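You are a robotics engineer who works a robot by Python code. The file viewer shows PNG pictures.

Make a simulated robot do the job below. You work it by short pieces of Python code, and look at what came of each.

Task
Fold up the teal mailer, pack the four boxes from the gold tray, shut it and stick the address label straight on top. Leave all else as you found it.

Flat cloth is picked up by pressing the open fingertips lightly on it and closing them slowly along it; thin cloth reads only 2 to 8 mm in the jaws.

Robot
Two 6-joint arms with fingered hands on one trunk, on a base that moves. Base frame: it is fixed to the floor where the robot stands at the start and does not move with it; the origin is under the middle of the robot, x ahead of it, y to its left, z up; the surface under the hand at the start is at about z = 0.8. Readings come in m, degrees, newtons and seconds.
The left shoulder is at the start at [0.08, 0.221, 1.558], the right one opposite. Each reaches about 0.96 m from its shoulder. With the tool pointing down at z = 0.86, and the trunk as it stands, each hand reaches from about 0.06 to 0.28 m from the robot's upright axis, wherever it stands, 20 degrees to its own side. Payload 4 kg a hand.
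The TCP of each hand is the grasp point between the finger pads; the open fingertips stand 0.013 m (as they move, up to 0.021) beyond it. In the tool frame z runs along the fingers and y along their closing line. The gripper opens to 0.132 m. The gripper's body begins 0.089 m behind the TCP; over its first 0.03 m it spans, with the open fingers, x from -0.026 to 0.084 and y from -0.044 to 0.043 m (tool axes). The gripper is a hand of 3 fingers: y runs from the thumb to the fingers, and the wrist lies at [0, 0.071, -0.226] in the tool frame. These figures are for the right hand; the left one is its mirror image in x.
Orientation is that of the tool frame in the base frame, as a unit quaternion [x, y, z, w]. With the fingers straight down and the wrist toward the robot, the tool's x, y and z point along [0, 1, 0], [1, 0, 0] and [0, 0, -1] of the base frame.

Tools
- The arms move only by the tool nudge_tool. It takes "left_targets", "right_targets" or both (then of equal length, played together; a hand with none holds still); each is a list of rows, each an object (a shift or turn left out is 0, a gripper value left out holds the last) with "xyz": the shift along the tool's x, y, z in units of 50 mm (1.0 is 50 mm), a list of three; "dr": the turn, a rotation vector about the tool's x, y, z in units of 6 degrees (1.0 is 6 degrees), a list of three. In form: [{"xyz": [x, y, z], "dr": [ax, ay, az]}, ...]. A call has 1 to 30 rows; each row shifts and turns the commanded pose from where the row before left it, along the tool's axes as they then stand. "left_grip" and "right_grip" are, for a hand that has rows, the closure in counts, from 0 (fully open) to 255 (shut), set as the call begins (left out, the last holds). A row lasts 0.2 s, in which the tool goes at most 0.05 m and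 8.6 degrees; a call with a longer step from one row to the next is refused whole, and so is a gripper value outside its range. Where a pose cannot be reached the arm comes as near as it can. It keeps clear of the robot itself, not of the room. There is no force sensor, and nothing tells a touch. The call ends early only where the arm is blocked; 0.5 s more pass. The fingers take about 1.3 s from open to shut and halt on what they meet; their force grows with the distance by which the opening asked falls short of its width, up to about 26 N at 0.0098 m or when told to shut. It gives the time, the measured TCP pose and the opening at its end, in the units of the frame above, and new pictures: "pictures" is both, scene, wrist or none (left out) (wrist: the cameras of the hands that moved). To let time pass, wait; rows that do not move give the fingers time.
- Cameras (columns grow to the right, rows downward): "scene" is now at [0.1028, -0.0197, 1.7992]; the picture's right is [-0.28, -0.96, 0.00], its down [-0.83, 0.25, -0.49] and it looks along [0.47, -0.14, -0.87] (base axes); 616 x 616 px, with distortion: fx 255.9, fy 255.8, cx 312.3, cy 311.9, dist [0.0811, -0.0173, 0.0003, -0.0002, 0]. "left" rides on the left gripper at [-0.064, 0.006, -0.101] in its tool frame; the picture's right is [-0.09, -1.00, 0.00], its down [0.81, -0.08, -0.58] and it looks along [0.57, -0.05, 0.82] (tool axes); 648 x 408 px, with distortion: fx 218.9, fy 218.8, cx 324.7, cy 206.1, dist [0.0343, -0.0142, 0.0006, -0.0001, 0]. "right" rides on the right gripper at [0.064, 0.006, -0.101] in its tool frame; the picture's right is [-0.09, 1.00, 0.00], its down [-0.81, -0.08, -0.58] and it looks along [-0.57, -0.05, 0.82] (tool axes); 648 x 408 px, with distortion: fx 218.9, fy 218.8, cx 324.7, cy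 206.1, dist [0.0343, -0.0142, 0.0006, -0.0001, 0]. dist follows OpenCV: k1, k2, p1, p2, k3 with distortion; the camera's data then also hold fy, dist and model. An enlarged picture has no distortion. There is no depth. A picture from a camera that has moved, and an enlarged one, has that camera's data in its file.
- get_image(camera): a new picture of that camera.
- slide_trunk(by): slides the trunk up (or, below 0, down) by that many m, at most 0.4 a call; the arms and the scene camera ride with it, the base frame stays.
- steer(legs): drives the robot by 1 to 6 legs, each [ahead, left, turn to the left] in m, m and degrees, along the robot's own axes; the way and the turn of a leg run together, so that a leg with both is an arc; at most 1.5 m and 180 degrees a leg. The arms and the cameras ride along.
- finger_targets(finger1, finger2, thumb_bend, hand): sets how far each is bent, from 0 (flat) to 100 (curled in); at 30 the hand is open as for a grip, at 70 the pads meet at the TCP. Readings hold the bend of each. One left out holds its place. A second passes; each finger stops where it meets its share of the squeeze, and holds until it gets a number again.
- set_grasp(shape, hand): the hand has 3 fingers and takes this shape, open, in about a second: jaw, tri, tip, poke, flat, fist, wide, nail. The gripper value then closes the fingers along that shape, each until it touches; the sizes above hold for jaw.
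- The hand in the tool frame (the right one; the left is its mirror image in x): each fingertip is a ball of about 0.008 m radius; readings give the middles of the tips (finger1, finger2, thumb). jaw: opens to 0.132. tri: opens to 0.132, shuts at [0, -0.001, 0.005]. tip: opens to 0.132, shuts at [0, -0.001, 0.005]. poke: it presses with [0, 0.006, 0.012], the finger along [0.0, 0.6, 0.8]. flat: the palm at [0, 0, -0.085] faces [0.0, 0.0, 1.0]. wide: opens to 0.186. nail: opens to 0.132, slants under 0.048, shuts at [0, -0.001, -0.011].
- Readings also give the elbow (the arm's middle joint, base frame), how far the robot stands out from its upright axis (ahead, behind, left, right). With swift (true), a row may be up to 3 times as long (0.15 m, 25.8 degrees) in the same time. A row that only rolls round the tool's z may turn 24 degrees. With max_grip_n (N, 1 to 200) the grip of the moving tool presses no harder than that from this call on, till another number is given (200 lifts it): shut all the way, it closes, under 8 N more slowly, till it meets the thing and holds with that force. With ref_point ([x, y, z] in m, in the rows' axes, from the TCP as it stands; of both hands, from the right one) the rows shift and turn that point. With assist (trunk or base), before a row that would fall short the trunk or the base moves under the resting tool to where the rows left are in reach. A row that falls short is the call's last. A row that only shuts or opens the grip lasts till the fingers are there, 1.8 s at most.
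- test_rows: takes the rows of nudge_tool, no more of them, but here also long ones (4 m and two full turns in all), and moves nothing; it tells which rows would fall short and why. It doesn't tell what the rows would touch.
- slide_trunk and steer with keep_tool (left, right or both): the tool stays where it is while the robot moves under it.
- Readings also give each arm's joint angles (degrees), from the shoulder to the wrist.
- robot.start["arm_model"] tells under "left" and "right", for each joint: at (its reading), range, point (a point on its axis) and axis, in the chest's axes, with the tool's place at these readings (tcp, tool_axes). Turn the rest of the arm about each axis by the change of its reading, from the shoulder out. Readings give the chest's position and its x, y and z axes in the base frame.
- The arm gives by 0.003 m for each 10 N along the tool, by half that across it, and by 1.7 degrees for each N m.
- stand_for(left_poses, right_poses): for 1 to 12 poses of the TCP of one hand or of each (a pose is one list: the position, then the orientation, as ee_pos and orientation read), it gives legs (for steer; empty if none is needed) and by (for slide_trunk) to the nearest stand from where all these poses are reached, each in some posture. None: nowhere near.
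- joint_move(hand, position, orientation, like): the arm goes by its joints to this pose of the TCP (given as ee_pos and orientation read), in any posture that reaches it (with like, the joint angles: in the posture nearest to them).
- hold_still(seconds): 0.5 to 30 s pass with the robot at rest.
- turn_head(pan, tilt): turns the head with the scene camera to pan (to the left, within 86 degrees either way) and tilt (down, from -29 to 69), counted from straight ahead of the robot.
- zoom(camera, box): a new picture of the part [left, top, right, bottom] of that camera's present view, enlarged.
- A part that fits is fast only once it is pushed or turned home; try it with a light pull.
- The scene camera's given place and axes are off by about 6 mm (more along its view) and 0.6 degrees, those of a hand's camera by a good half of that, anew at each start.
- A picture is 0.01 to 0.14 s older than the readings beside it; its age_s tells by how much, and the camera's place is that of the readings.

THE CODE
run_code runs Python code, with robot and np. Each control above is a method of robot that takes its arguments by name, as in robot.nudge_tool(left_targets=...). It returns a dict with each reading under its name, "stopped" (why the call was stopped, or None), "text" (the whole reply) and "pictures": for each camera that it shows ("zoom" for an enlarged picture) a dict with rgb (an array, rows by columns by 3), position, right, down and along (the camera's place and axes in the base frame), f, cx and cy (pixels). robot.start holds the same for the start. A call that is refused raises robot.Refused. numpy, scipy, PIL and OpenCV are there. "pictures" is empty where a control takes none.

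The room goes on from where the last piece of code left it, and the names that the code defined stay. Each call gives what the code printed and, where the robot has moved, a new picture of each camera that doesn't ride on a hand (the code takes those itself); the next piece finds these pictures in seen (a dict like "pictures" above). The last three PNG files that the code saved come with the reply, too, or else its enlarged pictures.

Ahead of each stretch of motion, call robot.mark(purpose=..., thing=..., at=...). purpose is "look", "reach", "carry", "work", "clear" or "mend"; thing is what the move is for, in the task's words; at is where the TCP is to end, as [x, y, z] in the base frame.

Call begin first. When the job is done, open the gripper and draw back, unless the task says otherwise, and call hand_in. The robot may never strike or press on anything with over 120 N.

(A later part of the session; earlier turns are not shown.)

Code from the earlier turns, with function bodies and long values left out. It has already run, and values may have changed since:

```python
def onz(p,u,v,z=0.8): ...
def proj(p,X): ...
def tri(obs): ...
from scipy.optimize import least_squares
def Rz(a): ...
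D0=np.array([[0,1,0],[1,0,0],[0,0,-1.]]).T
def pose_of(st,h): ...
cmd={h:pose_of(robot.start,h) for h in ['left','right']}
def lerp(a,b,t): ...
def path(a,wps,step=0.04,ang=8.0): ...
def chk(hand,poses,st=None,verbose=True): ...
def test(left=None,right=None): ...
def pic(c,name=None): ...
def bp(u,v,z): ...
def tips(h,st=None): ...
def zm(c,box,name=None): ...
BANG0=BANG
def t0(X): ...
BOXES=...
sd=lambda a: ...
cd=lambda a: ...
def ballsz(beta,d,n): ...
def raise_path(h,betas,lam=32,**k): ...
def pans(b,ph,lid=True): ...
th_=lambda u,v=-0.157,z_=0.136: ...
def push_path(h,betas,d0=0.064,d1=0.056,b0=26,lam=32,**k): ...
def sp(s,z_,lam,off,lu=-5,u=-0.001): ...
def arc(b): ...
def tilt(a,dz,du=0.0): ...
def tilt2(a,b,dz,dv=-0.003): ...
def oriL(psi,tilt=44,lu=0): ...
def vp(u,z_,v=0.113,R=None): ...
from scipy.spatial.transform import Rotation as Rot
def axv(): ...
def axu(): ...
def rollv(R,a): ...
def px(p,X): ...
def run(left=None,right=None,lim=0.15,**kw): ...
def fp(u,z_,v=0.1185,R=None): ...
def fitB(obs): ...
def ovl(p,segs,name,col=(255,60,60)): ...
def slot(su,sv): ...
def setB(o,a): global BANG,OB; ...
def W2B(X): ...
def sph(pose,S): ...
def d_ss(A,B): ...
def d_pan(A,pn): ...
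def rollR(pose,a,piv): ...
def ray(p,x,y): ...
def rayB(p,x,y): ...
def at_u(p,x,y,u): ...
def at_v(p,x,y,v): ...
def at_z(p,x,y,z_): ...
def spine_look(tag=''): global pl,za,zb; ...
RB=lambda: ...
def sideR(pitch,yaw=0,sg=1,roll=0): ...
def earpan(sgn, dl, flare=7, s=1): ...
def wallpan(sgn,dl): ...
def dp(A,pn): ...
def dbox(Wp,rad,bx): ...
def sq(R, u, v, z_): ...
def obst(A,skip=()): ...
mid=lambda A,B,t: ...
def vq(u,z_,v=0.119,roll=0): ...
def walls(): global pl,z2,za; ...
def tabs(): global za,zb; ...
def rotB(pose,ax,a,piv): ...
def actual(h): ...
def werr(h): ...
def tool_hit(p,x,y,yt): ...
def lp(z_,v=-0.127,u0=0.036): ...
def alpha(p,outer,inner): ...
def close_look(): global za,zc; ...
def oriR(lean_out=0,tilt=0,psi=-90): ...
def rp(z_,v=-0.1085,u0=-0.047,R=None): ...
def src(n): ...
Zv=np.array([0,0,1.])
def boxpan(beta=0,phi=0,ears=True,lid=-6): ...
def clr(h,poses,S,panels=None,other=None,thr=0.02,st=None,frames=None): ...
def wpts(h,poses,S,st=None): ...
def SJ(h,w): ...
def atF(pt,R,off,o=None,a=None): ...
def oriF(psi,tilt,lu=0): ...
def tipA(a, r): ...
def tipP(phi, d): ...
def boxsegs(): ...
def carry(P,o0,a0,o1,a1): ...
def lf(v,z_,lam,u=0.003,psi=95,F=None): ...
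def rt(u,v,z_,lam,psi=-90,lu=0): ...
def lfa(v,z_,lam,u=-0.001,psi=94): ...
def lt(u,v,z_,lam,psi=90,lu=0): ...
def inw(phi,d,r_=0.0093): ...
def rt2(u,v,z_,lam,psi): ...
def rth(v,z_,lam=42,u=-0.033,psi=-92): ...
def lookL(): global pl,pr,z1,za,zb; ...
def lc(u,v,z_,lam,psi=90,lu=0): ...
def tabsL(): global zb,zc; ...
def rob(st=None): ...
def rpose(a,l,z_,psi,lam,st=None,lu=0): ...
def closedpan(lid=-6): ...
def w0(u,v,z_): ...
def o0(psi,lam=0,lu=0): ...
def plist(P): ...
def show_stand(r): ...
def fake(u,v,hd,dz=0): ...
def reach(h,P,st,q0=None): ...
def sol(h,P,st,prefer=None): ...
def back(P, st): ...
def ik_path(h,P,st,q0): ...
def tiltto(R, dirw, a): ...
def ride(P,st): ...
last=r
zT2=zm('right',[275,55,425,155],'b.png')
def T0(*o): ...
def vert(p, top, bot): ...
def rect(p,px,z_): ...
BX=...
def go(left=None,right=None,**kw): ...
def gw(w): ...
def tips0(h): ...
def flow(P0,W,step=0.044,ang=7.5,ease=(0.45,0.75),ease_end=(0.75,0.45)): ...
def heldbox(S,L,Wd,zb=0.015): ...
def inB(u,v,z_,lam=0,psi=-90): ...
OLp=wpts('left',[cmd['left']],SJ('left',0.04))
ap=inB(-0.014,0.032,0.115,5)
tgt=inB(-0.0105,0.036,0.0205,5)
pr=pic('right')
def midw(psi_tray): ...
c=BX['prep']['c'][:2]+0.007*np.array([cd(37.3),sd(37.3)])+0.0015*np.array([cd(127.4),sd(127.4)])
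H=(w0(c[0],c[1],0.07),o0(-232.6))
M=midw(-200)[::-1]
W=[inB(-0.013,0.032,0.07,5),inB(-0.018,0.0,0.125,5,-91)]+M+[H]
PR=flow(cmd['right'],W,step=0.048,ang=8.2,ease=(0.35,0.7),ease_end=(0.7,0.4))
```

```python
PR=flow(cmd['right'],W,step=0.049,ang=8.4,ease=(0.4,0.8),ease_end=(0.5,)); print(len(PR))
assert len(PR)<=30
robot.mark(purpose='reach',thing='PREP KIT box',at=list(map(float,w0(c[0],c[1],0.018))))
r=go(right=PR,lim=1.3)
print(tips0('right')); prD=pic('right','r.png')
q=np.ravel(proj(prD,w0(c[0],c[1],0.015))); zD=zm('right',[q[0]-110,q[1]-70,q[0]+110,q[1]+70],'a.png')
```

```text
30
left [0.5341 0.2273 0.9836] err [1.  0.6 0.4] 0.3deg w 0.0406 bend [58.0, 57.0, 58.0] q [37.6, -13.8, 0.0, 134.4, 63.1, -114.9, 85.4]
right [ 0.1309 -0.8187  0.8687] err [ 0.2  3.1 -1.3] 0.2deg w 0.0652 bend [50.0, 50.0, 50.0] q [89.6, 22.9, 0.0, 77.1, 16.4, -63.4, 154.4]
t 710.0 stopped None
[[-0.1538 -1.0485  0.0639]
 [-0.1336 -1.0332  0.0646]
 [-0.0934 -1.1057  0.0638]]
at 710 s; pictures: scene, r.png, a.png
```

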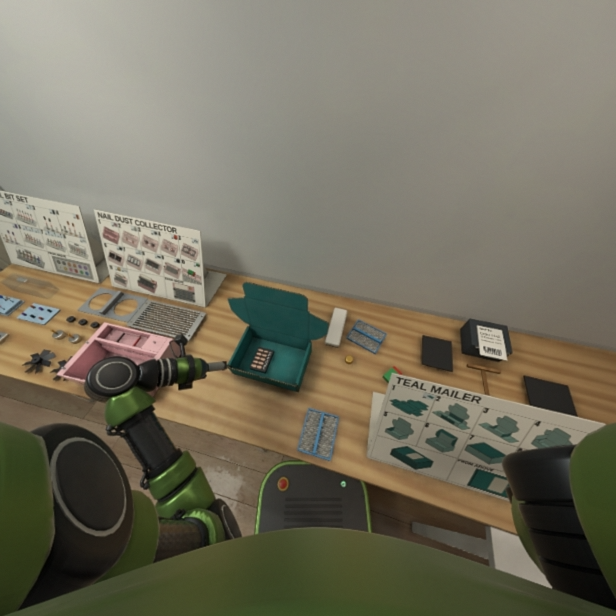

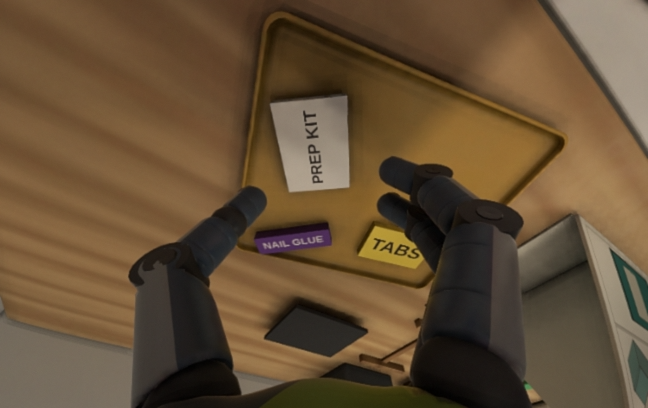

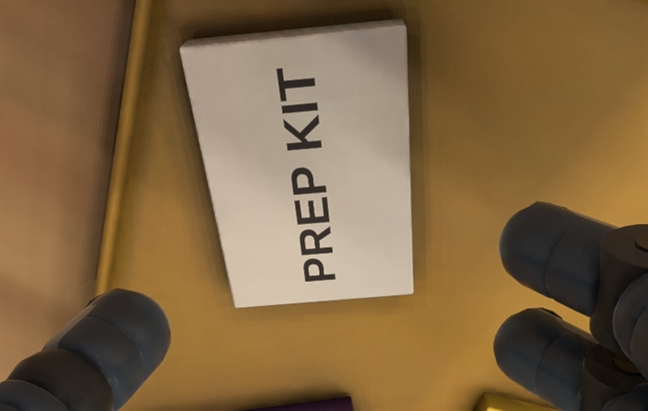

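```python
Q=[T0((zD,*a),(zT2,*b)) for a,b in (((180,49),(480,37)),((406,25),(564,174)),((413,293),(379,305)),((235,307),(296,177)))]; print(Q)
Qp=np.array([q[0] for q in Q]); cP=Qp.mean(0); print(cP)
X,e=tri([(zD,180,49),(zT2,480,37)]); print('bottom',vert(zD,X,(187,40)))
ey=np.array([cd(127.4),sd(127.4),0]); ex=np.array([cd(37.4),sd(37.4),0])
print('corners',[((q-cP)@ex).round(4) for q in Qp],[((q-cP)@ey).round(4) for q in Qp])
print('tips',[(((t-cP)@ex).round(4),((t-cP)@ey).round(4)) for t in tips0('right')])
print('rim',[(((t-cP)@ex).round(4),((t-cP)@ey).round(4)) for t in [t0(onz(zD,x,y,0.812))[0] for x,y in ((133,150),(112,280))]])
```

```text
[(array([-0.1341, -1.1227,  0.0168]), 0.0013), (array([-0.1651, -1.0822,  0.0152]), 0.0005), (array([-0.11  , -1.0402,  0.017 ]), 0.0008), (array([-0.0789, -1.0807,  0.0165]), 0.0013)]
[-0.122  -1.0815  0.0164]
bottom 0.0114
corners [np.float64(-0.0346), np.float64(-0.0347), np.float64(0.0346), np.float64(0.0347)] [np.float64(-0.0254), np.float64(0.0256), np.float64(0.0255), np.float64(-0.0256)]
tips [(np.float64(-0.0052), np.float64(0.0455)), (np.float64(0.0201), np.float64(0.0454)), (np.float64(0.008), np.float64(-0.0367))]
rim [(np.float64(-0.0113), np.float64(-0.0454)), (np.float64(0.0253), np.float64(-0.0619))]
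at 710 s; pictures: none, as the robot has not moved
```

```python
def pick(G,thing,to):
    P0=cmd['right']
    PR=[lerp(P0,G,t_) for t_ in (0.3,0.62,0.85,0.96,1.0)]
    PR=[(np.r_[(G[0] if i>0 else p[0])[:2],p[0][2]],G[1]) for i,p in enumerate(PR)]
    go(right=PR,show=False); print(tips0('right'),last['right_grip_width'])
    go(right=[G],right_grip=255,max_grip_n=10,show=False); print(tips0('right'),last['right_grip_width'],last['time'],t0(last['right_ee_pos']))
    robot.mark(purpose='carry',thing=thing,at=list(map(float,to)))
    go(right=[(G[0]+dz*Zv,G[1]) for dz in (0.008,0.02,0.04)],show=False); print(last['right_grip_width'])
p0=t0(cmd['right'][0])[0]; g=p0-0.0025*ey
G=(w0(g[0],g[1],0.0185),cmd['right'][1])
pick(G,'PREP KIT box',bp(0,-0.042,0.018)); pr=pic('right','r.png')
```

```text
[[-0.1514 -1.0514  0.0131]
 [-0.1312 -1.0361  0.0138]
 [-0.091  -1.1086  0.013 ]] 0.0652
[[-0.1453 -1.0572  0.013 ]
 [-0.1266 -1.0423  0.0124]
 [-0.0971 -1.1014  0.0133]] 0.0477 713.2 [[-0.1167 -1.0754  0.0177]]
0.0477
at 714 s; pictures: scene, r.png
```

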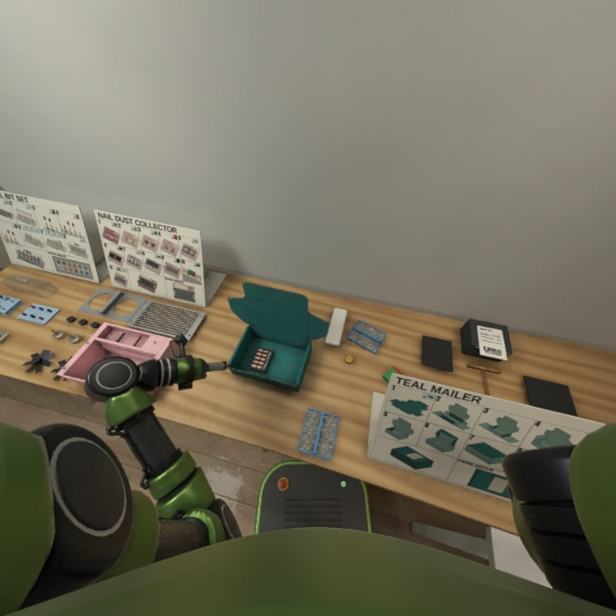

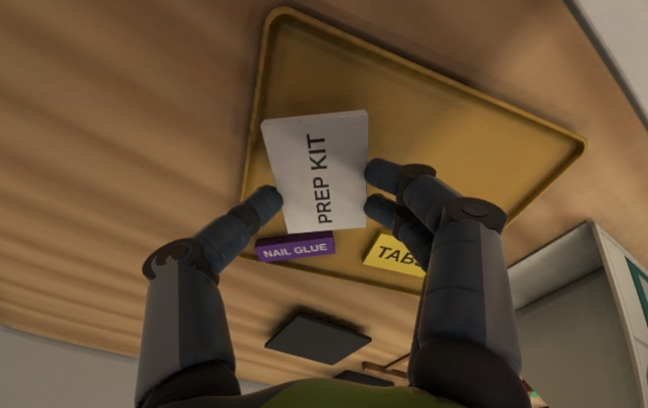

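```python
zB=zm('scene',[215,275,335,395]); 
segs=boxsegs()+[[(-0.009+a,0.039+b,0.016) for a,b in ((-0.042,-0.029),(0.042,-0.029),(0.042,0.029),(-0.042,0.029),(-0.042,-0.029))]]
ovl(zB,segs,'o1.png')
M=midw(-200); M[0]=(w0(-0.07,-0.995,0.23),tiltto(o0(-212),-62,12)); M[-1]=(w0(0.005,-0.23,0.215),M[-1][1])
ap=inB(-0.016,-0.044,0.11,-5)
PR=flow(cmd['right'],M+[ap],step=0.047,ang=8.2,ease=(0.5,0.8),ease_end=(0.7,0.4))
S_=heldbox(SJ('right',0.05),0.085,0.051)
print(len(PR)); Q=clr('right',PR,S_,closedpan(),other=OLp,thr=0.04)
assert len(PR)<=30
r=go(right=PR,lim=1.3)
print(tips('right').round(4),werr('right')); pr=pic('right'); ovl(pr,segs,'o2.png')
```

```text
29
right n 29 worst 0.0000 min [ -37.   -2.   80.   17. -100.  140.] max [ 89.  22. 146.  38. -64. 153.] end [-37.  14.  97.  20. -83. 146.]
  clear: {'easelR': (0.0377, 7, 37), 'fw': (0.0281, 28, 36), 'lid': (0.0387, 28, 33), 'rwi': (0.0373, 28, 0)} jstep [ 7.  5. 10.  3.  5.  2.]
left [0.5339 0.23   0.9807] err [ 0.8  3.3 -2.5] 0.2deg w 0.0406 bend [58.0, 57.0, 58.0] q [37.6, -13.9, 0.0, 134.5, 63.2, -115.0, 85.4]
right [0.5864 0.0471 0.911 ] err [-0.3  1.5  1. ] 0.1deg w 0.0475 bend [56.0, 56.0, 55.0] q [-37.4, 13.6, 0.0, 98.4, 20.1, -82.9, 146.0]
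t 721.4 stopped None
[[-0.0052 -0.0748  0.109 ]
 [-0.0291 -0.0754  0.1084]
 [-0.0172 -0.0104  0.1049]] (array([-0.9,  1.3,  1. ]), array([-0.01, -0.08, -0.02]))
at 721 s; pictures: scene, o1.png, o2.png
```

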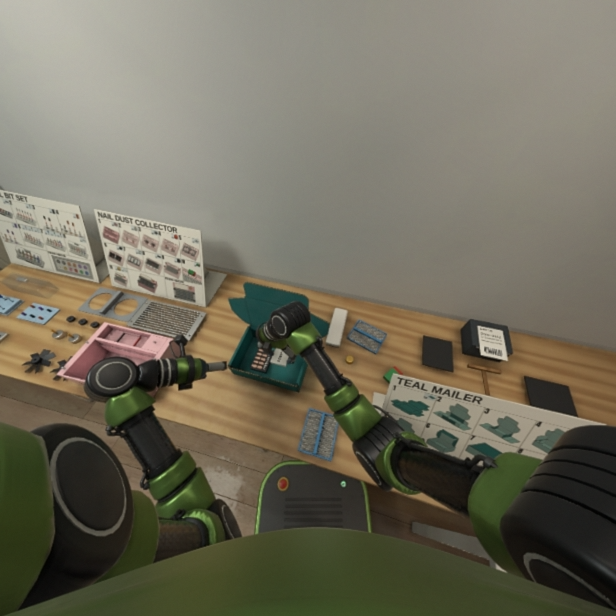

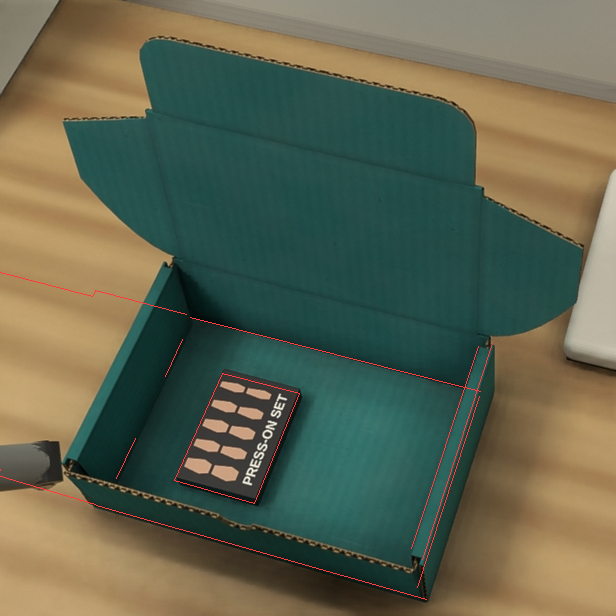

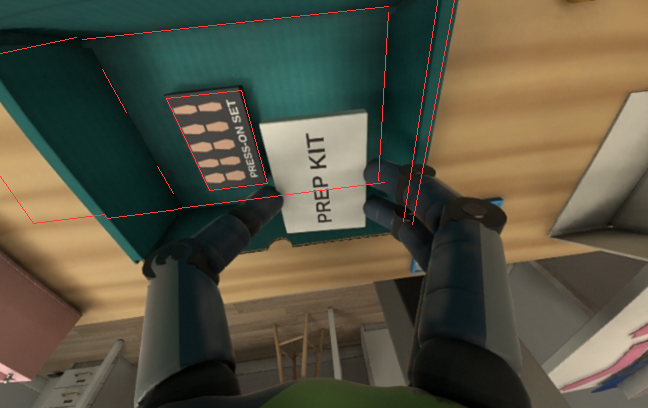

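```python
def place(tgt,w,thing):
    PR=[lerp(cmd['right'],tgt,t_) for t_ in (0.2,0.5,0.75,0.9,0.97,1.0)]
    go(right=PR,show=False); print(tips('right').round(4),werr('right'))
    robot.mark(purpose='clear',thing=thing,at=list(map(float,tgt[0]+0.09*Zv)))
    go(right=[tgt],right_grip=gw(w),show=False); print(last['right_grip_width'])
place(inB(-0.012,-0.046,0.018,-5),0.057,'PREP KIT box')
pr=pic('right'); ovl(pr,segs,'o2.png')
c=np.array([-0.0761,-0.954]); H=(w0(c[0],c[1],0.065),o0(-165.5))
M=midw(-168)[::-1]; M[0]=(w0(0.005,-0.23,0.215),M[0][1])
W=[inB(-0.014,-0.045,0.07,-5),inB(-0.018,-0.065,0.128,-3,-91)]+M+[H]
PR=flow(cmd['right'],W,step=0.048,ang=8.2,ease=(0.35,0.7),ease_end=(0.7,0.4))
print(len(PR)); Q=clr('right',PR,SJ('right',0.057),closedpan(),other=OLp,thr=0.04)
```

```text
[[ 0.0002 -0.0758  0.0176]
 [-0.0237 -0.0763  0.017 ]
 [-0.0118 -0.0114  0.0135]] (array([0.5, 2.3, 1.6]), array([-0.01, -0.08, -0.02]))
0.0556
29
right n 29 worst 0.0000 min [ -36.   -2.   85.   21. -112.  100.] max [ 87.  21. 144.  50. -72. 146.] end [ 86.  17.  85.  40. -97. 100.]
  clear: {'bench': (0.0184, 0, 18), 'lid': (0.021, 0, 33), 'rwo': (0.012, 0, 14), 'rwi': (0.0061, 0, 14), 'floor': (0.0159, 0, 18)} jstep [ 7.  5. 11.  3.  7.  4.]
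at 724 s; pictures: scene, o2.png
```

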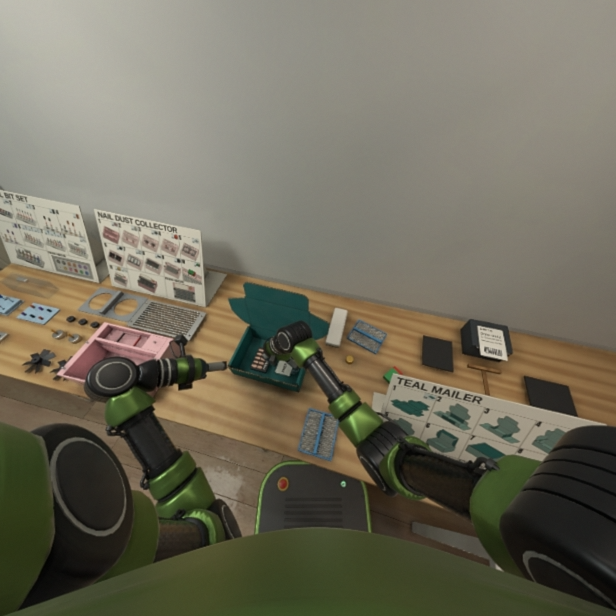

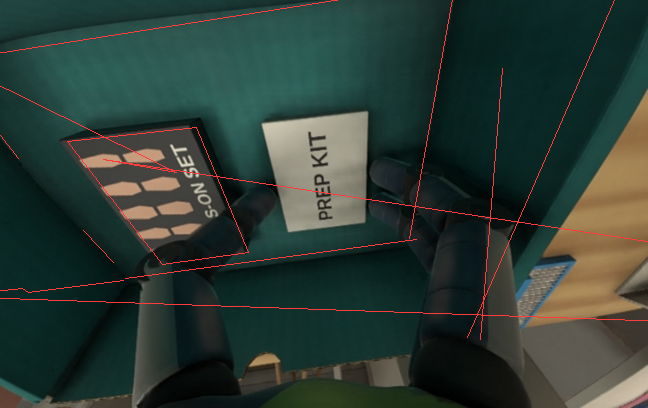

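```python
robot.mark(purpose='reach',thing='TABS box',at=list(map(float,w0(c[0],c[1],0.018))))
r=go(right=PR,lim=1.3)
print(tips0('right')); prE=pic('right','r.png')
q=np.ravel(proj(prE,w0(c[0],c[1],0.015))); zE=zm('right',[q[0]-100,q[1]-65,q[0]+100,q[1]+65],'a.png')
```

```text
left [0.534  0.2272 0.9826] err [ 0.9  0.5 -0.6] 0.2deg w 0.0406 bend [58.0, 57.0, 58.0] q [37.6, -13.8, 0.0, 134.4, 63.1, -114.9, 85.4]
right [ 0.2142 -0.7213  0.8672] err [0.9 2.1 2.2] 0.3deg w 0.057 bend [53.0, 53.0, 53.0] q [86.4, 16.5, 0.0, 86.0, 40.7, -97.7, 100.1]
t 731.2 stopped None
[[-0.1084 -0.9729  0.0621]
 [-0.1135 -0.9489  0.0615]
 [-0.0409 -0.9426  0.0633]]
at 731 s; pictures: scene, r.png, a.png
```

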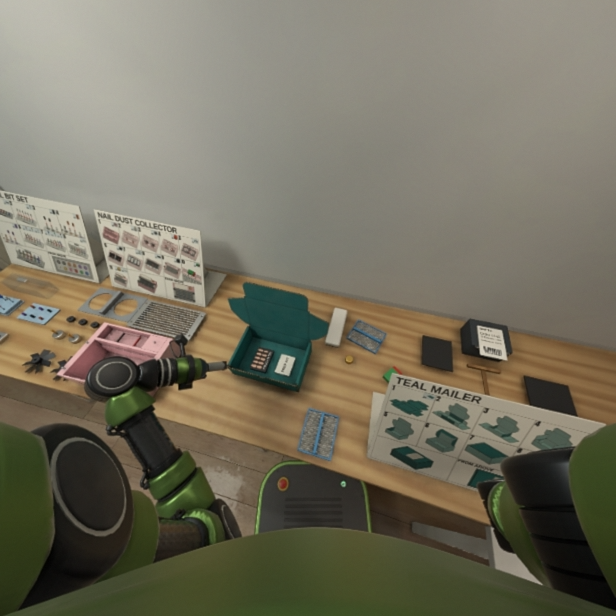

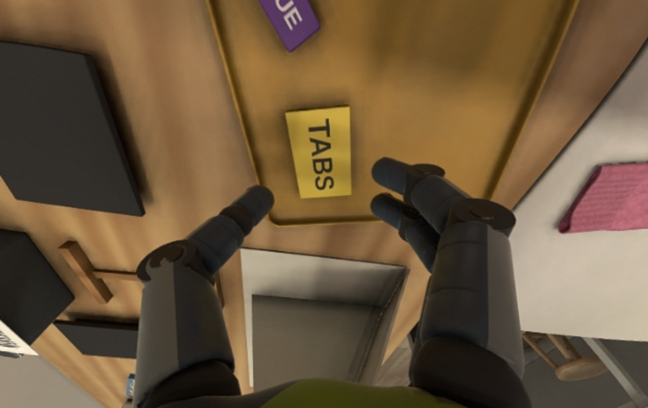

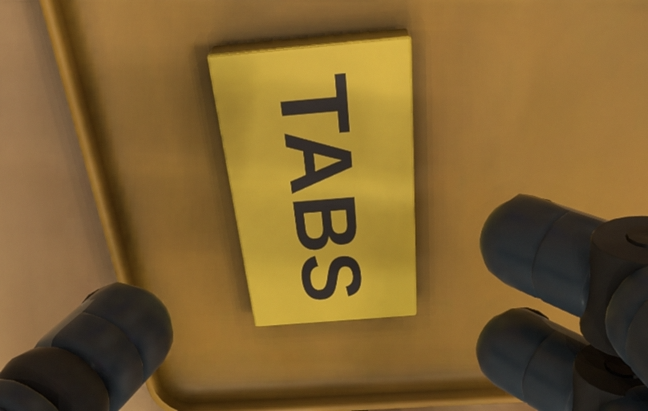

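```python
G=(w0(c[0],c[1]-0.002,0.0156),cmd['right'][1])
pick(G,'TABS box',bp(-0.009,0.039,0.03)); pr=pic('right','r.png')
```

```text
[[-0.1082 -0.9753  0.013 ]
 [-0.1132 -0.9513  0.0122]
 [-0.0406 -0.945   0.0139]] 0.0569
[[-0.1001 -0.9736  0.0131]
 [-0.1069 -0.9497  0.0137]
 [-0.0458 -0.9459  0.0134]] 0.0402 733.3 [[-0.0752 -0.9542  0.0182]]
0.0407
at 734 s; pictures: scene, r.png
```

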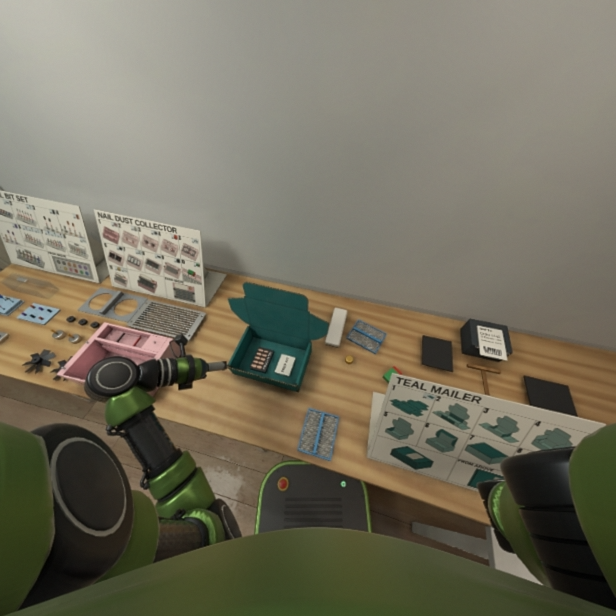

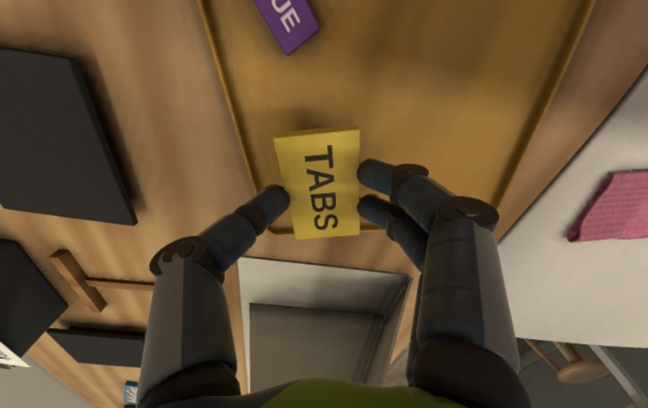

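```python
ap=inB(-0.014,0.030,0.115,0)
PR=flow(cmd['right'],midw(-168)+[inB(-0.018,-0.035,0.15,2,-92),ap],step=0.047,ang=8.2,ease=(0.5,0.8),ease_end=(0.7,0.4))
S_=heldbox(SJ('right',0.043),0.07,0.043)
print(len(PR)); Q=clr('right',PR,S_,closedpan(),other=OLp,thr=0.04)
assert len(PR)<=30
r=go(right=PR,lim=1.3)
print(tips('right').round(4),werr('right')); pr=pic('right'); ovl(pr,segs,'o2.png')
```

```text
29
right n 29 worst 0.0000 min [ -40.   -0.   87.   22. -113.  101.] max [ 87.  21. 144.  50. -74. 148.] end [-40.  21.  87.  22. -74. 147.]
  clear: {'fw': (0.0397, 28, 37), 'lid': (0.0376, 28, 33)} jstep [ 7.  5. 10.  3.  4.  4.]
left [0.5345 0.2297 0.9814] err [ 1.4  3.  -1.8] 0.3deg w 0.0406 bend [58.0, 57.0, 58.0] q [37.7, -13.9, 0.0, 134.5, 63.2, -115.0, 85.4]
right [0.6194 0.1151 0.9167] err [2.  2.2 1.7] 0.2deg w 0.0 bend [72.0, 72.0, 70.0] q [-40.8, 20.6, 0.0, 88.4, 21.5, -75.0, 147.4]
t 741.7 stopped None
[[-0.0011  0.0292  0.1115]
 [-0.0248  0.0282  0.1124]
 [-0.0125  0.0357  0.1135]] (array([1. , 2.8, 1.7]), array([-0.14,  0.09,  0.12]))
at 742 s; pictures: scene, o2.png
```

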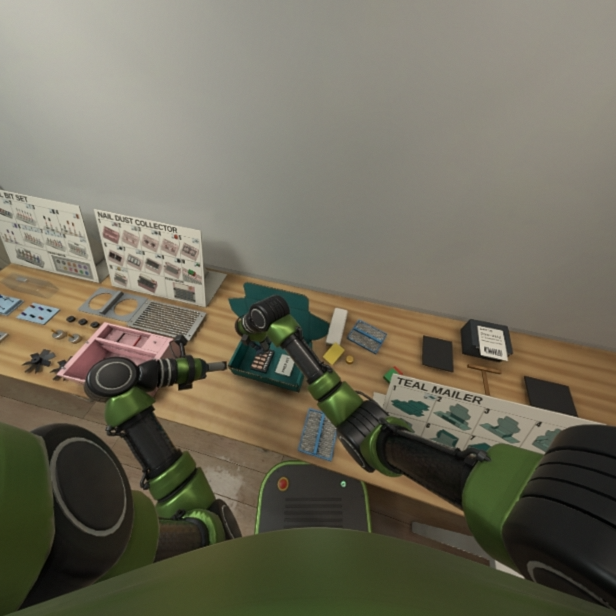

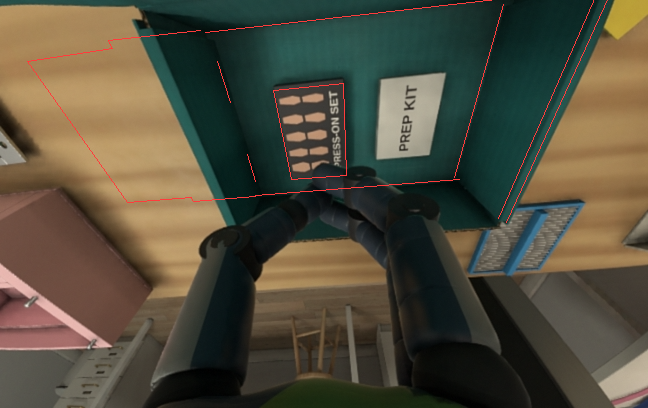

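```python
zF=zm('scene',[310,325,370,385],'a.png'); zG=zm('right',[560,0,648,70],'b.png')
```

```text
at 742 s; pictures: a.png, b.png
```

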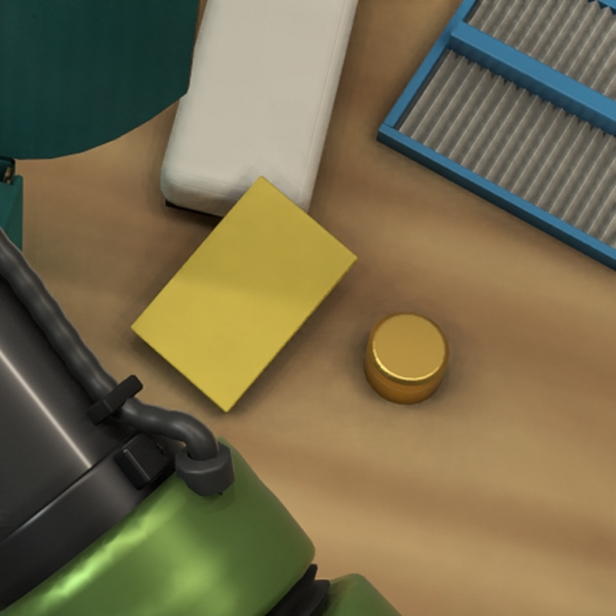

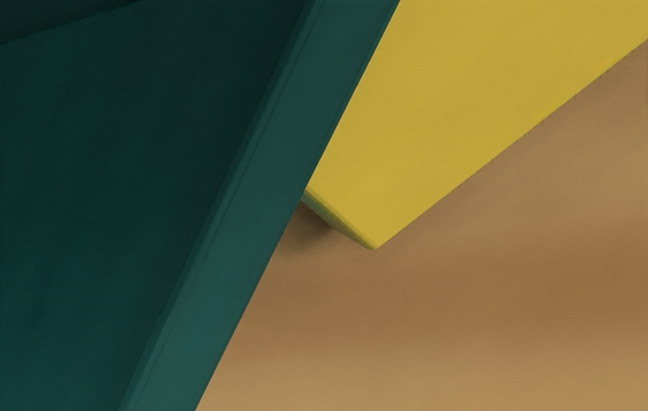

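```python
print(T0((zF,227,411),(zG,375,249)))
px=[(131,328),(227,411),(357,257),(262,177)]; loc=np.array([[-0.0346,0.0216,0],[-0.0346,-0.0216,0],[0.0346,-0.0216,0],[0.0346,0.0216,0]])
def pose_res(x):
    R_=Rz(BANG0)@Rot.from_euler('ZYX',x[3:],degrees=True).as_matrix(); Xw=w0(*x[:3])+loc@R_.T
    r_=list((proj(zF,Xw)-np.array(px)).ravel()/3)+list((proj(zG,Xw[1])[0]-np.array([375,249]))/8)
    low=(Xw-0.008*R_[:,2])[:,2].min()-0.8; return r_+[low/0.0005]
s=least_squares(pose_res,[0.085,-0.26,0.02,-25,-15,0],x_scale=[.01,.01,.01,5,5,5]); print(s.x.round(4),np.round(s.fun,2))
xT=s.x; RTb=Rz(BANG0)@Rot.from_euler('ZYX',xT[3:],degrees=True).as_matrix(); print(t0(w0(*xT[:3])+loc@RTb.T).round(4))
print('knob',t0(onz(zF,405,347,0.815)).round(3),'white',[t0(onz(zF,x,y,0.8))[0].round(3) for x,y in ((165,205),)],[t0(onz(zF,x,y,0.82))[0].round(3) for x,y in ((170,175),(312,190))])
```

```text
(array([ 0.0509, -0.2628,  0.0091]), 0.0006)
[  0.0902  -0.2603   0.0201 -28.9898 -15.2768   8.7691] [ 0.78 -0.19  0.76 -0.36 -0.   -0.02 -0.36  0.12 -1.19  0.06  0.4 ]
[[ 0.0706 -0.225   0.0142]
 [ 0.0514 -0.2632  0.0078]
 [ 0.1098 -0.2956  0.0261]
 [ 0.129  -0.2574  0.0324]]
knob [[ 0.086 -0.318  0.015]] white [array([ 0.127, -0.225,  0.   ])] [array([ 0.129, -0.225,  0.02 ]), array([ 0.135, -0.276,  0.02 ])]
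at 742 s; pictures: none, as the robot has not moved
```

```python
Rg=RTb@Rz(-90)@D0
ctr=w0(*xT[:3])-0.0032*RTb[:,2]-0.005*RTb[:,0]+0.002*RTb[:,1]
G=(ctr-Rg@np.array([0,0,0.005]),Rg); PG=(G[0]-0.06*Rg[:,2],Rg)
BOXES['knob']=([0.074,-0.33,0],[0.098,-0.306,0.016]); BOXES['white']=([0.127,-0.278,0],[0.29,-0.22,0.022])
W=[inB(-0.025,-0.04,0.135,3,-96),(w0(0.01,-0.20,0.135),lerp(inB(0,0,0,0,-100),G,0.7)[1]),PG]
PR=flow(cmd['right'],W,step=0.04,ang=7)
print(len(PR)); Q=clr('right',PR,SJ('right',0.055),closedpan(),other=OLp,thr=0.04)
clr('right',path(PG,[G],step=0.015),SJ('right',0.055),closedpan(),thr=0.04,st=ik_path('right',None,last,Q[-1]));
```

```text
9
right n 9 worst 0.0000 min [-40.  -9.  93.   7. -78. 145.] max [-21.  18. 122.  22. -56. 155.] end [-21.  -8. 113.  12. -56. 145.]
  clear: {'easelR': (0.0229, 8, 37), 'bw': (0.0367, 8, 19), 'lid': (0.031, 8, 22), 'flapR': (0.0033, 8, 20), 'rwo': (0.0329, 7, 18), 'rwi': (0.0391, 7, 18)} jstep [5. 6. 8. 5. 6. 4.]
right n 4 worst 0.0000 min [-21.  -8. 102.  13. -54. 140.] max [-20.  -7. 111.  15. -47. 144.] end [-20.  -7. 102.  15. -47. 140.]
  clear: {'white': (0.0149, 3, 18), 'knob': (0.0007, 3, 1), 'bench': (-0.0004, 3, 9), 'easelR': (-0.0029, 3, 37), 'bw': (0.0167, 3, 22), 'lid': (0.0243, 2, 22), 'flapR': (-0.0039, 1, 22), 'rwo': (0.0163, 3, 22), 'rwi': (0.0239, 2, 22)} jstep [0. 1. 3. 1. 2. 1.]
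at 742 s; pictures: none, as the robot has not moved
```

```python
BX['glue']=rect(zT2,[(60,200),(107,155),(239,331),(190,368)],0.0172); print(BX['glue'])
c=BX['glue']['c'][:2]+0.014*np.array([cd(130.5),sd(130.5)]); H=(w0(c[0],c[1],0.065),o0(-139.5))
M=midw(-160)[::-1]; M[-1]=(w0(-0.055,-0.985,0.23),tiltto(o0(-152),-62,16))
PR=flow(cmd['right'],[inB(-0.018,-0.035,0.15,2,-92)]+M+[H],step=0.048,ang=8.2,ease=(0.4,0.8),ease_end=(0.7,0.4))
print(len(PR)); Q=clr('right',PR,SJ('right',0.035),closedpan(),other=OLp,thr=0.04)
assert len(PR)<=30
robot.mark(purpose='reach',thing='NAIL GLUE box',at=list(map(float,w0(c[0],c[1],0.018))))
r=go(right=PR,lim=1.3,right_grip=gw(0.034),max_grip_n=200)
print(tips0('right')); prG=pic('right','r.png')
q=np.ravel(proj(prG,w0(c[0],c[1],0.015))); zH=zm('right',[q[0]-130,q[1]-110,q[0]+110,q[1]+45],'a.png')
```

```text
{'c': array([-0.0308, -1.0508,  0.0172]), 'wa': np.float64(0.0216), 'wb': np.float64(0.0742), 'aa': np.float64(-139.8), 'ab': np.float64(131.6)}
29
right n 29 worst 0.0012 min [ -39.   -0.   46.   22. -115.   71.] max [ 86.  41. 144.  52. -77. 148.] end [  85.   41.   46.   37. -101.   71.]
  clear: {} jstep [ 7.  5. 15.  3.  4.  7.]
STOPPED stopped in row 28 (right hand): the arm was blocked; the commanded pose is now the measured one
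time: 747.7
left_ee_pos: [0.5342, 0.2282, 0.9832]
left_orientation: [-0.017, 0.977, -0.101, 0.185]
left_grip_width: 0.0406
left_shape: jaw
left_bend: [58.0, 57.0, 58.0]
left_fingertips: [[-0.0117, 0.0279, 0.0053], [0.0127, 0.0293, 0.006], [0.0002, -0.029, 0.0043]]
left_joint angles: [37.6, -13.8, 0.0, 134.4, 63.2, -115.0, 85.4]
left_elbow: [0.1819, 0.1805, 1.0309]
right_ee_pos: [0.2178, -0.7903, 0.9644]
right_orientation: [0.776, -0.627, 0.056, 0.05]
right_grip_width: 0.0332
right_shape: jaw
right_bend: [60.0, 60.0, 60.0]
right_fingertips: [[0.0113, 0.0244, 0.0054], [-0.0125, 0.0253, 0.0051], [-0.0003, -0.0265, 0.0039]]
right_joint angles: [86.0, 28.2, 0.0, 84.3, 43.4, -110.0, 88.1]
right_elbow: [0.1583, -0.4384, 1.0928]
right joints allow a turn about the tool's z of: [90.0, -10.0]
trunk travel left (down, up): [-0.658, 0.182]
robot x, y, heading: [0.1201, -0.0029, -7.0]
stands out: [0.418, 0.29, 0.441, 0.842]
chest position: [0.1204, -0.0031, 1.4068]
chest axes: [[0.9924, -0.123, -0.0007], [0.123, 0.9924, 0.001], [0.0006, -0.001, 1.0]]
head pan, tilt: [0.1, 55.1]
stopped in row 28 (right hand): the arm was blocked; the commanded pose is now the measured one
left [0.5342 0.2282 0.9832] err [1.1 1.5 0. ] 0.2deg w 0.0406 bend [58.0, 57.0, 58.0] q [37.6, -13.8, 0.0, 134.4, 63.2, -115.0, 85.4]
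right [ 0.2178 -0.7903  0.9644] err [ 1.5 26.5 99.4] 11.3deg w 0.0332 bend [60.0, 60.0, 60.0] q [86.0, 28.2, 0.0, 84.3, 43.4, -110.0, 88.1]
t 747.7 stopped stopped in row 28 (right hand): the arm was blocked; the commanded pose is now the measured one
[[-0.0619 -1.0382  0.1609]
 [-0.0755 -1.019   0.1577]
 [-0.0256 -1.0006  0.1603]]
at 748 s; pictures: scene, r.png, a.png
```

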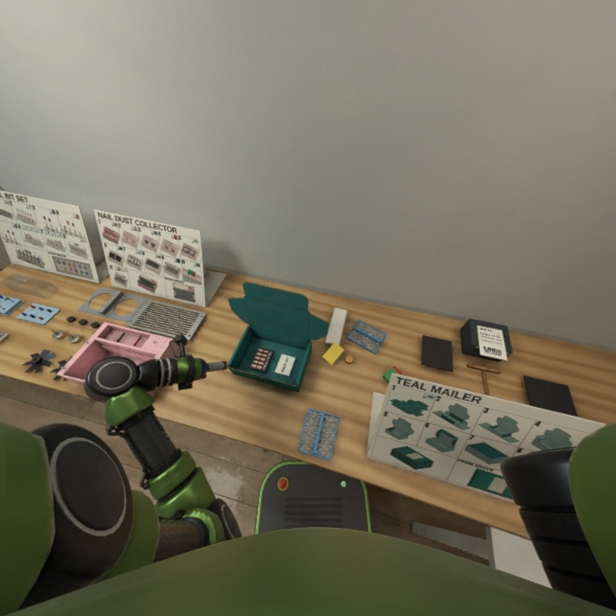

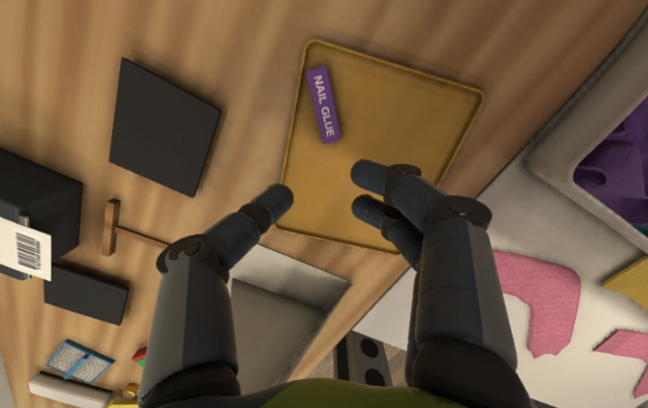

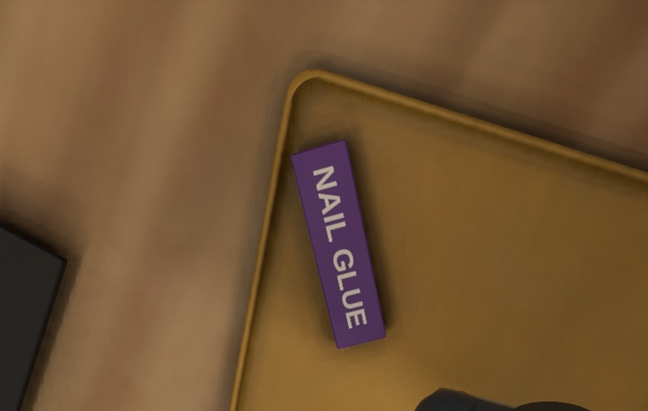

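```python
cmd['right']=pose_of(last,'right')
PR=flow(cmd['right'],[H],step=0.022,ang=4,ease=(0.6,),ease_end=(0.5,))
Q=clr('right',PR,SJ('right',0.035),thr=0.08); print(Q.round())
r=go(right=PR)
print(tips0('right')); prG=pic('right','r.png')
q=np.ravel(proj(prG,w0(c[0],c[1],0.015))); zH=zm('right',[q[0]-110,q[1]-95,q[0]+110,q[1]+45],'a.png')
```

```text
right n 6 worst 0.0000 min [  85.   29.   48.   38. -109.   72.] max [  85.   40.   81.   43. -102.   86.] end [  85.   40.   48.   38. -102.   72.]
  clear: {'bench': (0.052, 5, 0)} jstep [0. 3. 9. 1. 2. 4.]
[[  85.   29.   81.   43. -109.   86.]
 [  85.   30.   75.   42. -108.   84.]
 [  85.   32.   69.   41. -107.   81.]
 [  85.   35.   61.   39. -105.   77.]
 [  85.   38.   53.   38. -103.   74.]
 [  85.   40.   48.   38. -102.   72.]]
left [0.5342 0.2279 0.9832] err [1.1 1.2 0. ] 0.2deg w 0.0406 bend [58.0, 57.0, 58.0] q [37.7, -13.8, 0.0, 134.4, 63.2, -115.0, 85.4]
right [ 0.2173 -0.8137  0.8658] err [1.  3.1 0.8] 0.2deg w 0.0332 bend [60.0, 60.0, 60.0] q [85.0, 39.0, 0.0, 49.7, 37.7, -102.5, 72.0]
t 750.1 stopped None
[[-0.0513 -1.0613  0.0604]
 [-0.0674 -1.0438  0.0607]
 [-0.0201 -1.0194  0.0619]]
at 750 s; pictures: scene, r.png, a.png
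```

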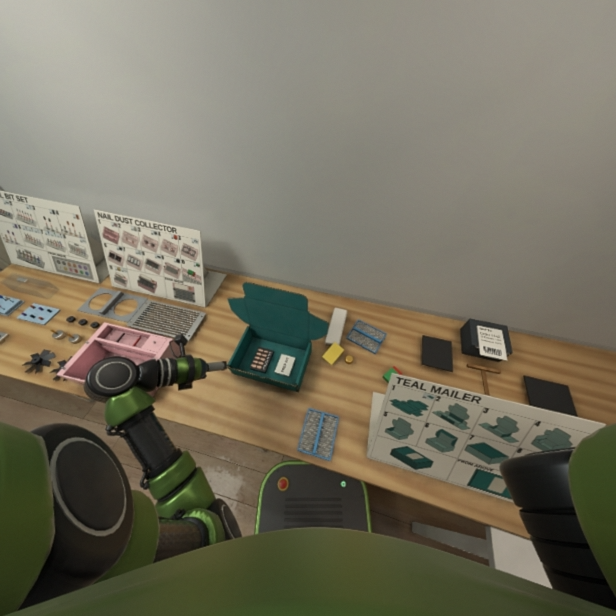

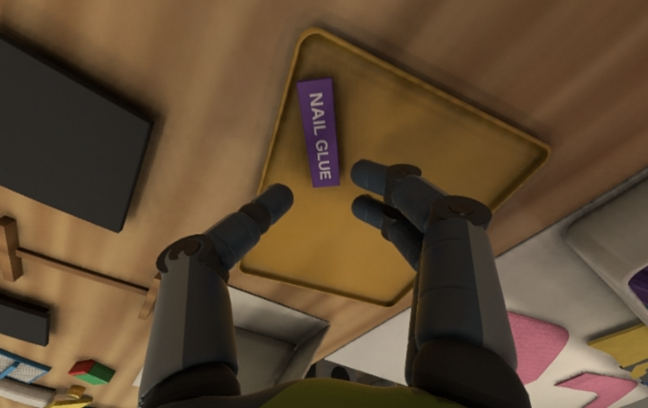

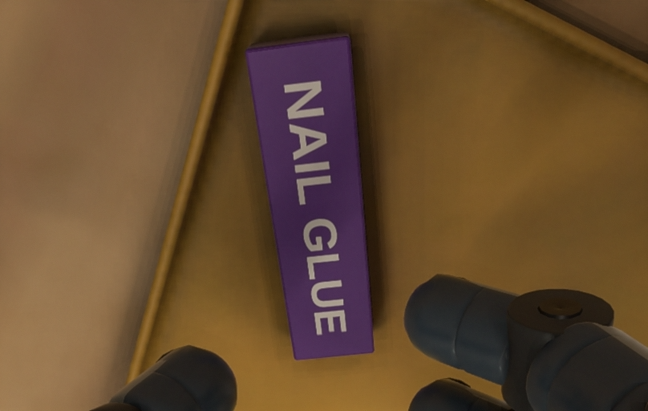

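```python
Q=[T0((zH,*a),(zT2,*b)) for a,b in (((247,50),(60,200)),((349,37),(107,155)),((373,351),(239,331)),((295,359),(190,368)))]; print(Q)
Qp=np.array([t0(onz(zH,x,y,0.8172))[0] for x,y in ((247,50),(349,37),(373,351),(295,359))]); cP=Qp.mean(0); print(cP)
ey=np.array([cd(-139.5),sd(-139.5),0]); ex=np.array([cd(130.5),sd(130.5),0])
f_=lambda t:(float(((t-cP)@ex).round(4)),float(((t-cP)@ey).round(4)))
print('corners',[f_(q) for q in Qp]); print('tips',[f_(t) for t in tips0('right')])
print('rim',[f_(t0(onz(zH,x,y,0.812))[0]) for x,y in ((180,210),(143,330))])
chk('right',[(cmd['right'][0]-0.049*Zv,cmd['right'][1])]);
```

```text
[(array([ 0.0037, -1.0724,  0.0125]), 0.0), (array([-0.0128, -1.0871,  0.0126]), 0.0002), (array([-0.0631, -1.03  ,  0.0135]), 0.0001), (array([-0.0465, -1.0165,  0.0153]), 0.0004)]
[-0.029  -1.0522  0.0172]
corners [(-0.037, -0.0113), (-0.0374, 0.0101), (0.0369, 0.0113), (0.0375, -0.0101)]
tips [(0.0076, 0.0228), (0.0313, 0.0237), (0.0192, -0.0281)]
rim [(-0.0039, -0.0338), (0.0276, -0.0511)]
right n 1 worst 0.0000 min [ 85.  43.  33.  37. -93.  65.] max [ 85.  43.  33.  37. -93.  65.] end [ 85.  43.  33.  37. -93.  65.]
at 750 s; pictures: none, as the robot has not moved
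```

```python
p0=t0(cmd['right'][0])[0]; g=p0-0.005*ex+0.002*ey
G=(w0(g[0],g[1],0.0158),cmd['right'][1])
pick(G,'NAIL GLUE box',bp(-0.004,-0.043,0.03)); pr=pic('right','r.png'); zz=zm('right',[255,125,395,235],'a.png'); print(last['right_fingertips'])
```

```text
[[-0.0486 -1.0672  0.0133]
 [-0.0648 -1.0498  0.0135]
 [-0.0176 -1.0253  0.0148]] 0.034
[[-0.0427 -1.0634  0.0138]
 [-0.059  -1.0456  0.0134]
 [-0.0228 -1.0301  0.0148]] 0.0199 752.4 [[-0.037  -1.0427  0.0188]]
0.0203
[[0.0125, 0.0168, 0.0052], [-0.0119, 0.0171, 0.0054], [-0.0001, -0.0163, 0.0032]]
at 754 s; pictures: scene, r.png, a.png
```

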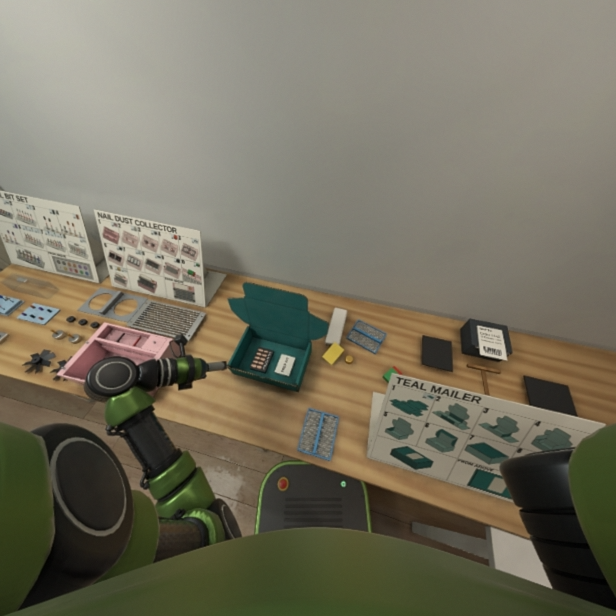

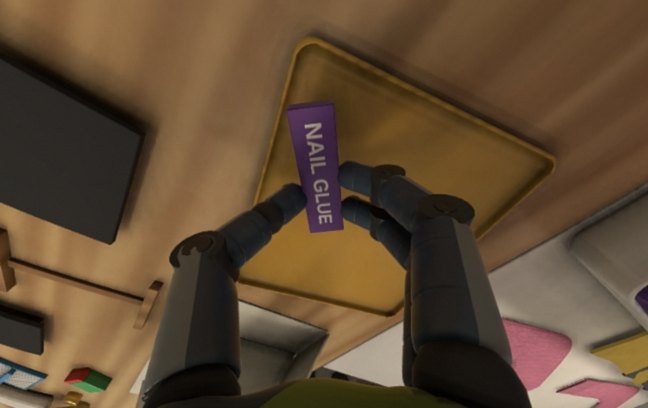

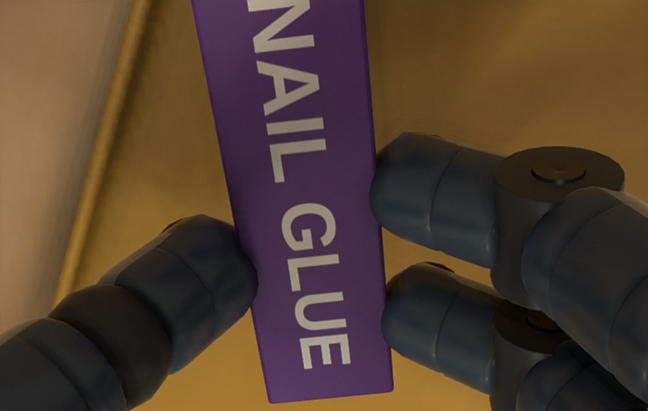

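```python
zy=zm('right',[265,90,365,153],'b.png')
print(last['right_fingertips'])
```

```text
[[0.0125, 0.0168, 0.0052], [-0.0119, 0.0171, 0.0054], [-0.0001, -0.0163, 0.0032]]
at 754 s; pictures: b.png
```

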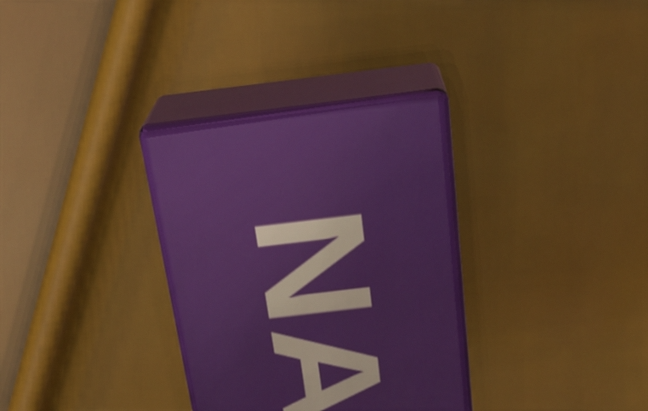

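```python
def inhand(obs,L,Wd,x0):
    P,R=pose_of(last,'right')
    def f(x):
        R_=Rot.from_euler('xyz',x[3:6],degrees=True).as_matrix(); out=[]
        for p_,px_,(a,b,c_) in obs:
            X=P+R@(x[:3]+R_@np.array([a*L/2,b*Wd/2,c_*x[6]])); out+=list((proj(p_,X)[0]-np.array(px_))/3)
        return out+[(x[6]-0.011)/0.01]
    s=least_squares(f,x0,x_scale=[.01]*3+[5]*3+[.01]); return s.x.round(4),np.round(s.fun,1)
print(inhand([(zy,(139,128),(1,-1,0)),(zy,(448,89),(1,1,0)),(zz,(394,391),(-1,1,0)),(zz,(267,404),(-1,-1,0)),(zy,(160,96),(1,-1,1)),(zy,(438,64),(1,1,1))],0.0742,0.0216,[0.015,0,0.002,0,0,0,0.012]))
```

```text
(array([ 0.0135,  0.0006, -0.0004,  1.3268, -0.9135, -0.7055,  0.0122]), array([ 0.3, -0.3, -0.2,  0.4, -0.2,  0.3,  0.4, -0.1, -0.2,  0.2,  0.1, -0.3,  0.1]))
at 754 s; pictures: none, as the robot has not moved
```

```python
M=midw(-160); M[0]=(w0(-0.06,-0.98,0.225),tiltto(o0(-155),-62,18)); M[-1]=(w0(0.005,-0.23,0.215),M[-1][1])
ap=inB(-0.018,-0.046,0.11,0)
PR=flow(cmd['right'],M+[ap],step=0.049,ang=8.3,ease=(0.4,0.55,0.7,0.85),ease_end=(0.7,0.4))
S_=heldbox(SJ('right',0.022),0.10,0.022)
print(len(PR)); Q=clr('right',PR,S_,closedpan(),other=OLp,thr=0.04)
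assert len(PR)<=30
r=go(right=PR,lim=1.3)
print(tips('right').round(4),werr('right')); pr=pic('right'); ovl(pr,segs,'o2.png')
```

```text
28
right n 28 worst 0.0014 min [ -35.   -1.   53.   24. -115.   74.] max [ 86.  38. 143.  52. -79. 144.] end [-35.  11. 100.  24. -79. 144.]
  clear: {'easelR': (0.0283, 7, 36), 'fw': (0.0235, 27, 36)} jstep [ 7.  4. 13.  3.  4.  6.]
STOPPED stopped in row 5 (right hand): the arm was blocked; the commanded pose is now the measured one
time: 754.9
left_ee_pos: [0.5323, 0.2279, 0.9827]
left_orientation: [-0.016, 0.978, -0.1, 0.185]
left_grip_width: 0.0406
left_shape: jaw
left_bend: [58.0, 57.0, 58.0]
left_fingertips: [[-0.0117, 0.0279, 0.0053], [0.0127, 0.0293, 0.006], [0.0002, -0.029, 0.0043]]
left_joint angles: [37.6, -13.8, 0.0, 134.4, 63.1, -115.0, 85.4]
left_elbow: [0.1819, 0.1805, 1.0309]
right_ee_pos: [0.2187, -0.7929, 0.9371]
right_orientation: [0.775, -0.627, 0.058, 0.052]
right_grip_width: 0.02
right_shape: jaw
right_bend: [65.0, 65.0, 64.0]
right_fingertips: [[0.0125, 0.0168, 0.0052], [-0.0119, 0.0171, 0.0054], [-0.0001, -0.0163, 0.0032]]
right_joint angles: [85.8, 27.5, 0.0, 80.9, 42.3, -106.7, 85.1]
right_elbow: [0.162, -0.4352, 1.0898]
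right joints allow a turn about the tool's z of: [90.0, -10.0]
trunk travel left (down, up): [-0.658, 0.182]
robot x, y, heading: [0.1201, -0.0029, -7.0]
stands out: [0.418, 0.29, 0.441, 0.845]
chest position: [0.12, -0.0023, 1.4052]
chest axes: [[0.9924, -0.1231, -0.0007], [0.1231, 0.9924, 0.0016], [0.0005, -0.0016, 1.0]]
head pan, tilt: [0.1, 55.1]
stopped in row 5 (right hand): the arm was blocked; the commanded pose is now the measured one
left [0.5323 0.2279 0.9827] err [-0.8  1.2 -0.5] 0.2deg w 0.0406 bend [58.0, 57.0, 58.0] q [37.6, -13.8, 0.0, 134.4, 63.1, -115.0, 85.4]
right [ 0.2187 -0.7929  0.9371] err [-365.4 -837.4   27.1] 55.7deg w 0.02 bend [65.0, 65.0, 64.0] q [85.8, 27.5, 0.0, 80.9, 42.3, -106.7, 85.1]
t 754.9 stopped stopped in row 5 (right hand): the arm was blocked; the commanded pose is now the measured one
[[-0.034  -0.98    0.134 ]
 [-0.0481 -0.9605  0.1301]
 [-0.0142 -0.9506  0.1338]] (array([  -9.8, -913.6,   27.1]), array([ -4.7 ,  -8.01, -54.87]))
at 755 s; pictures: scene, o2.png
```

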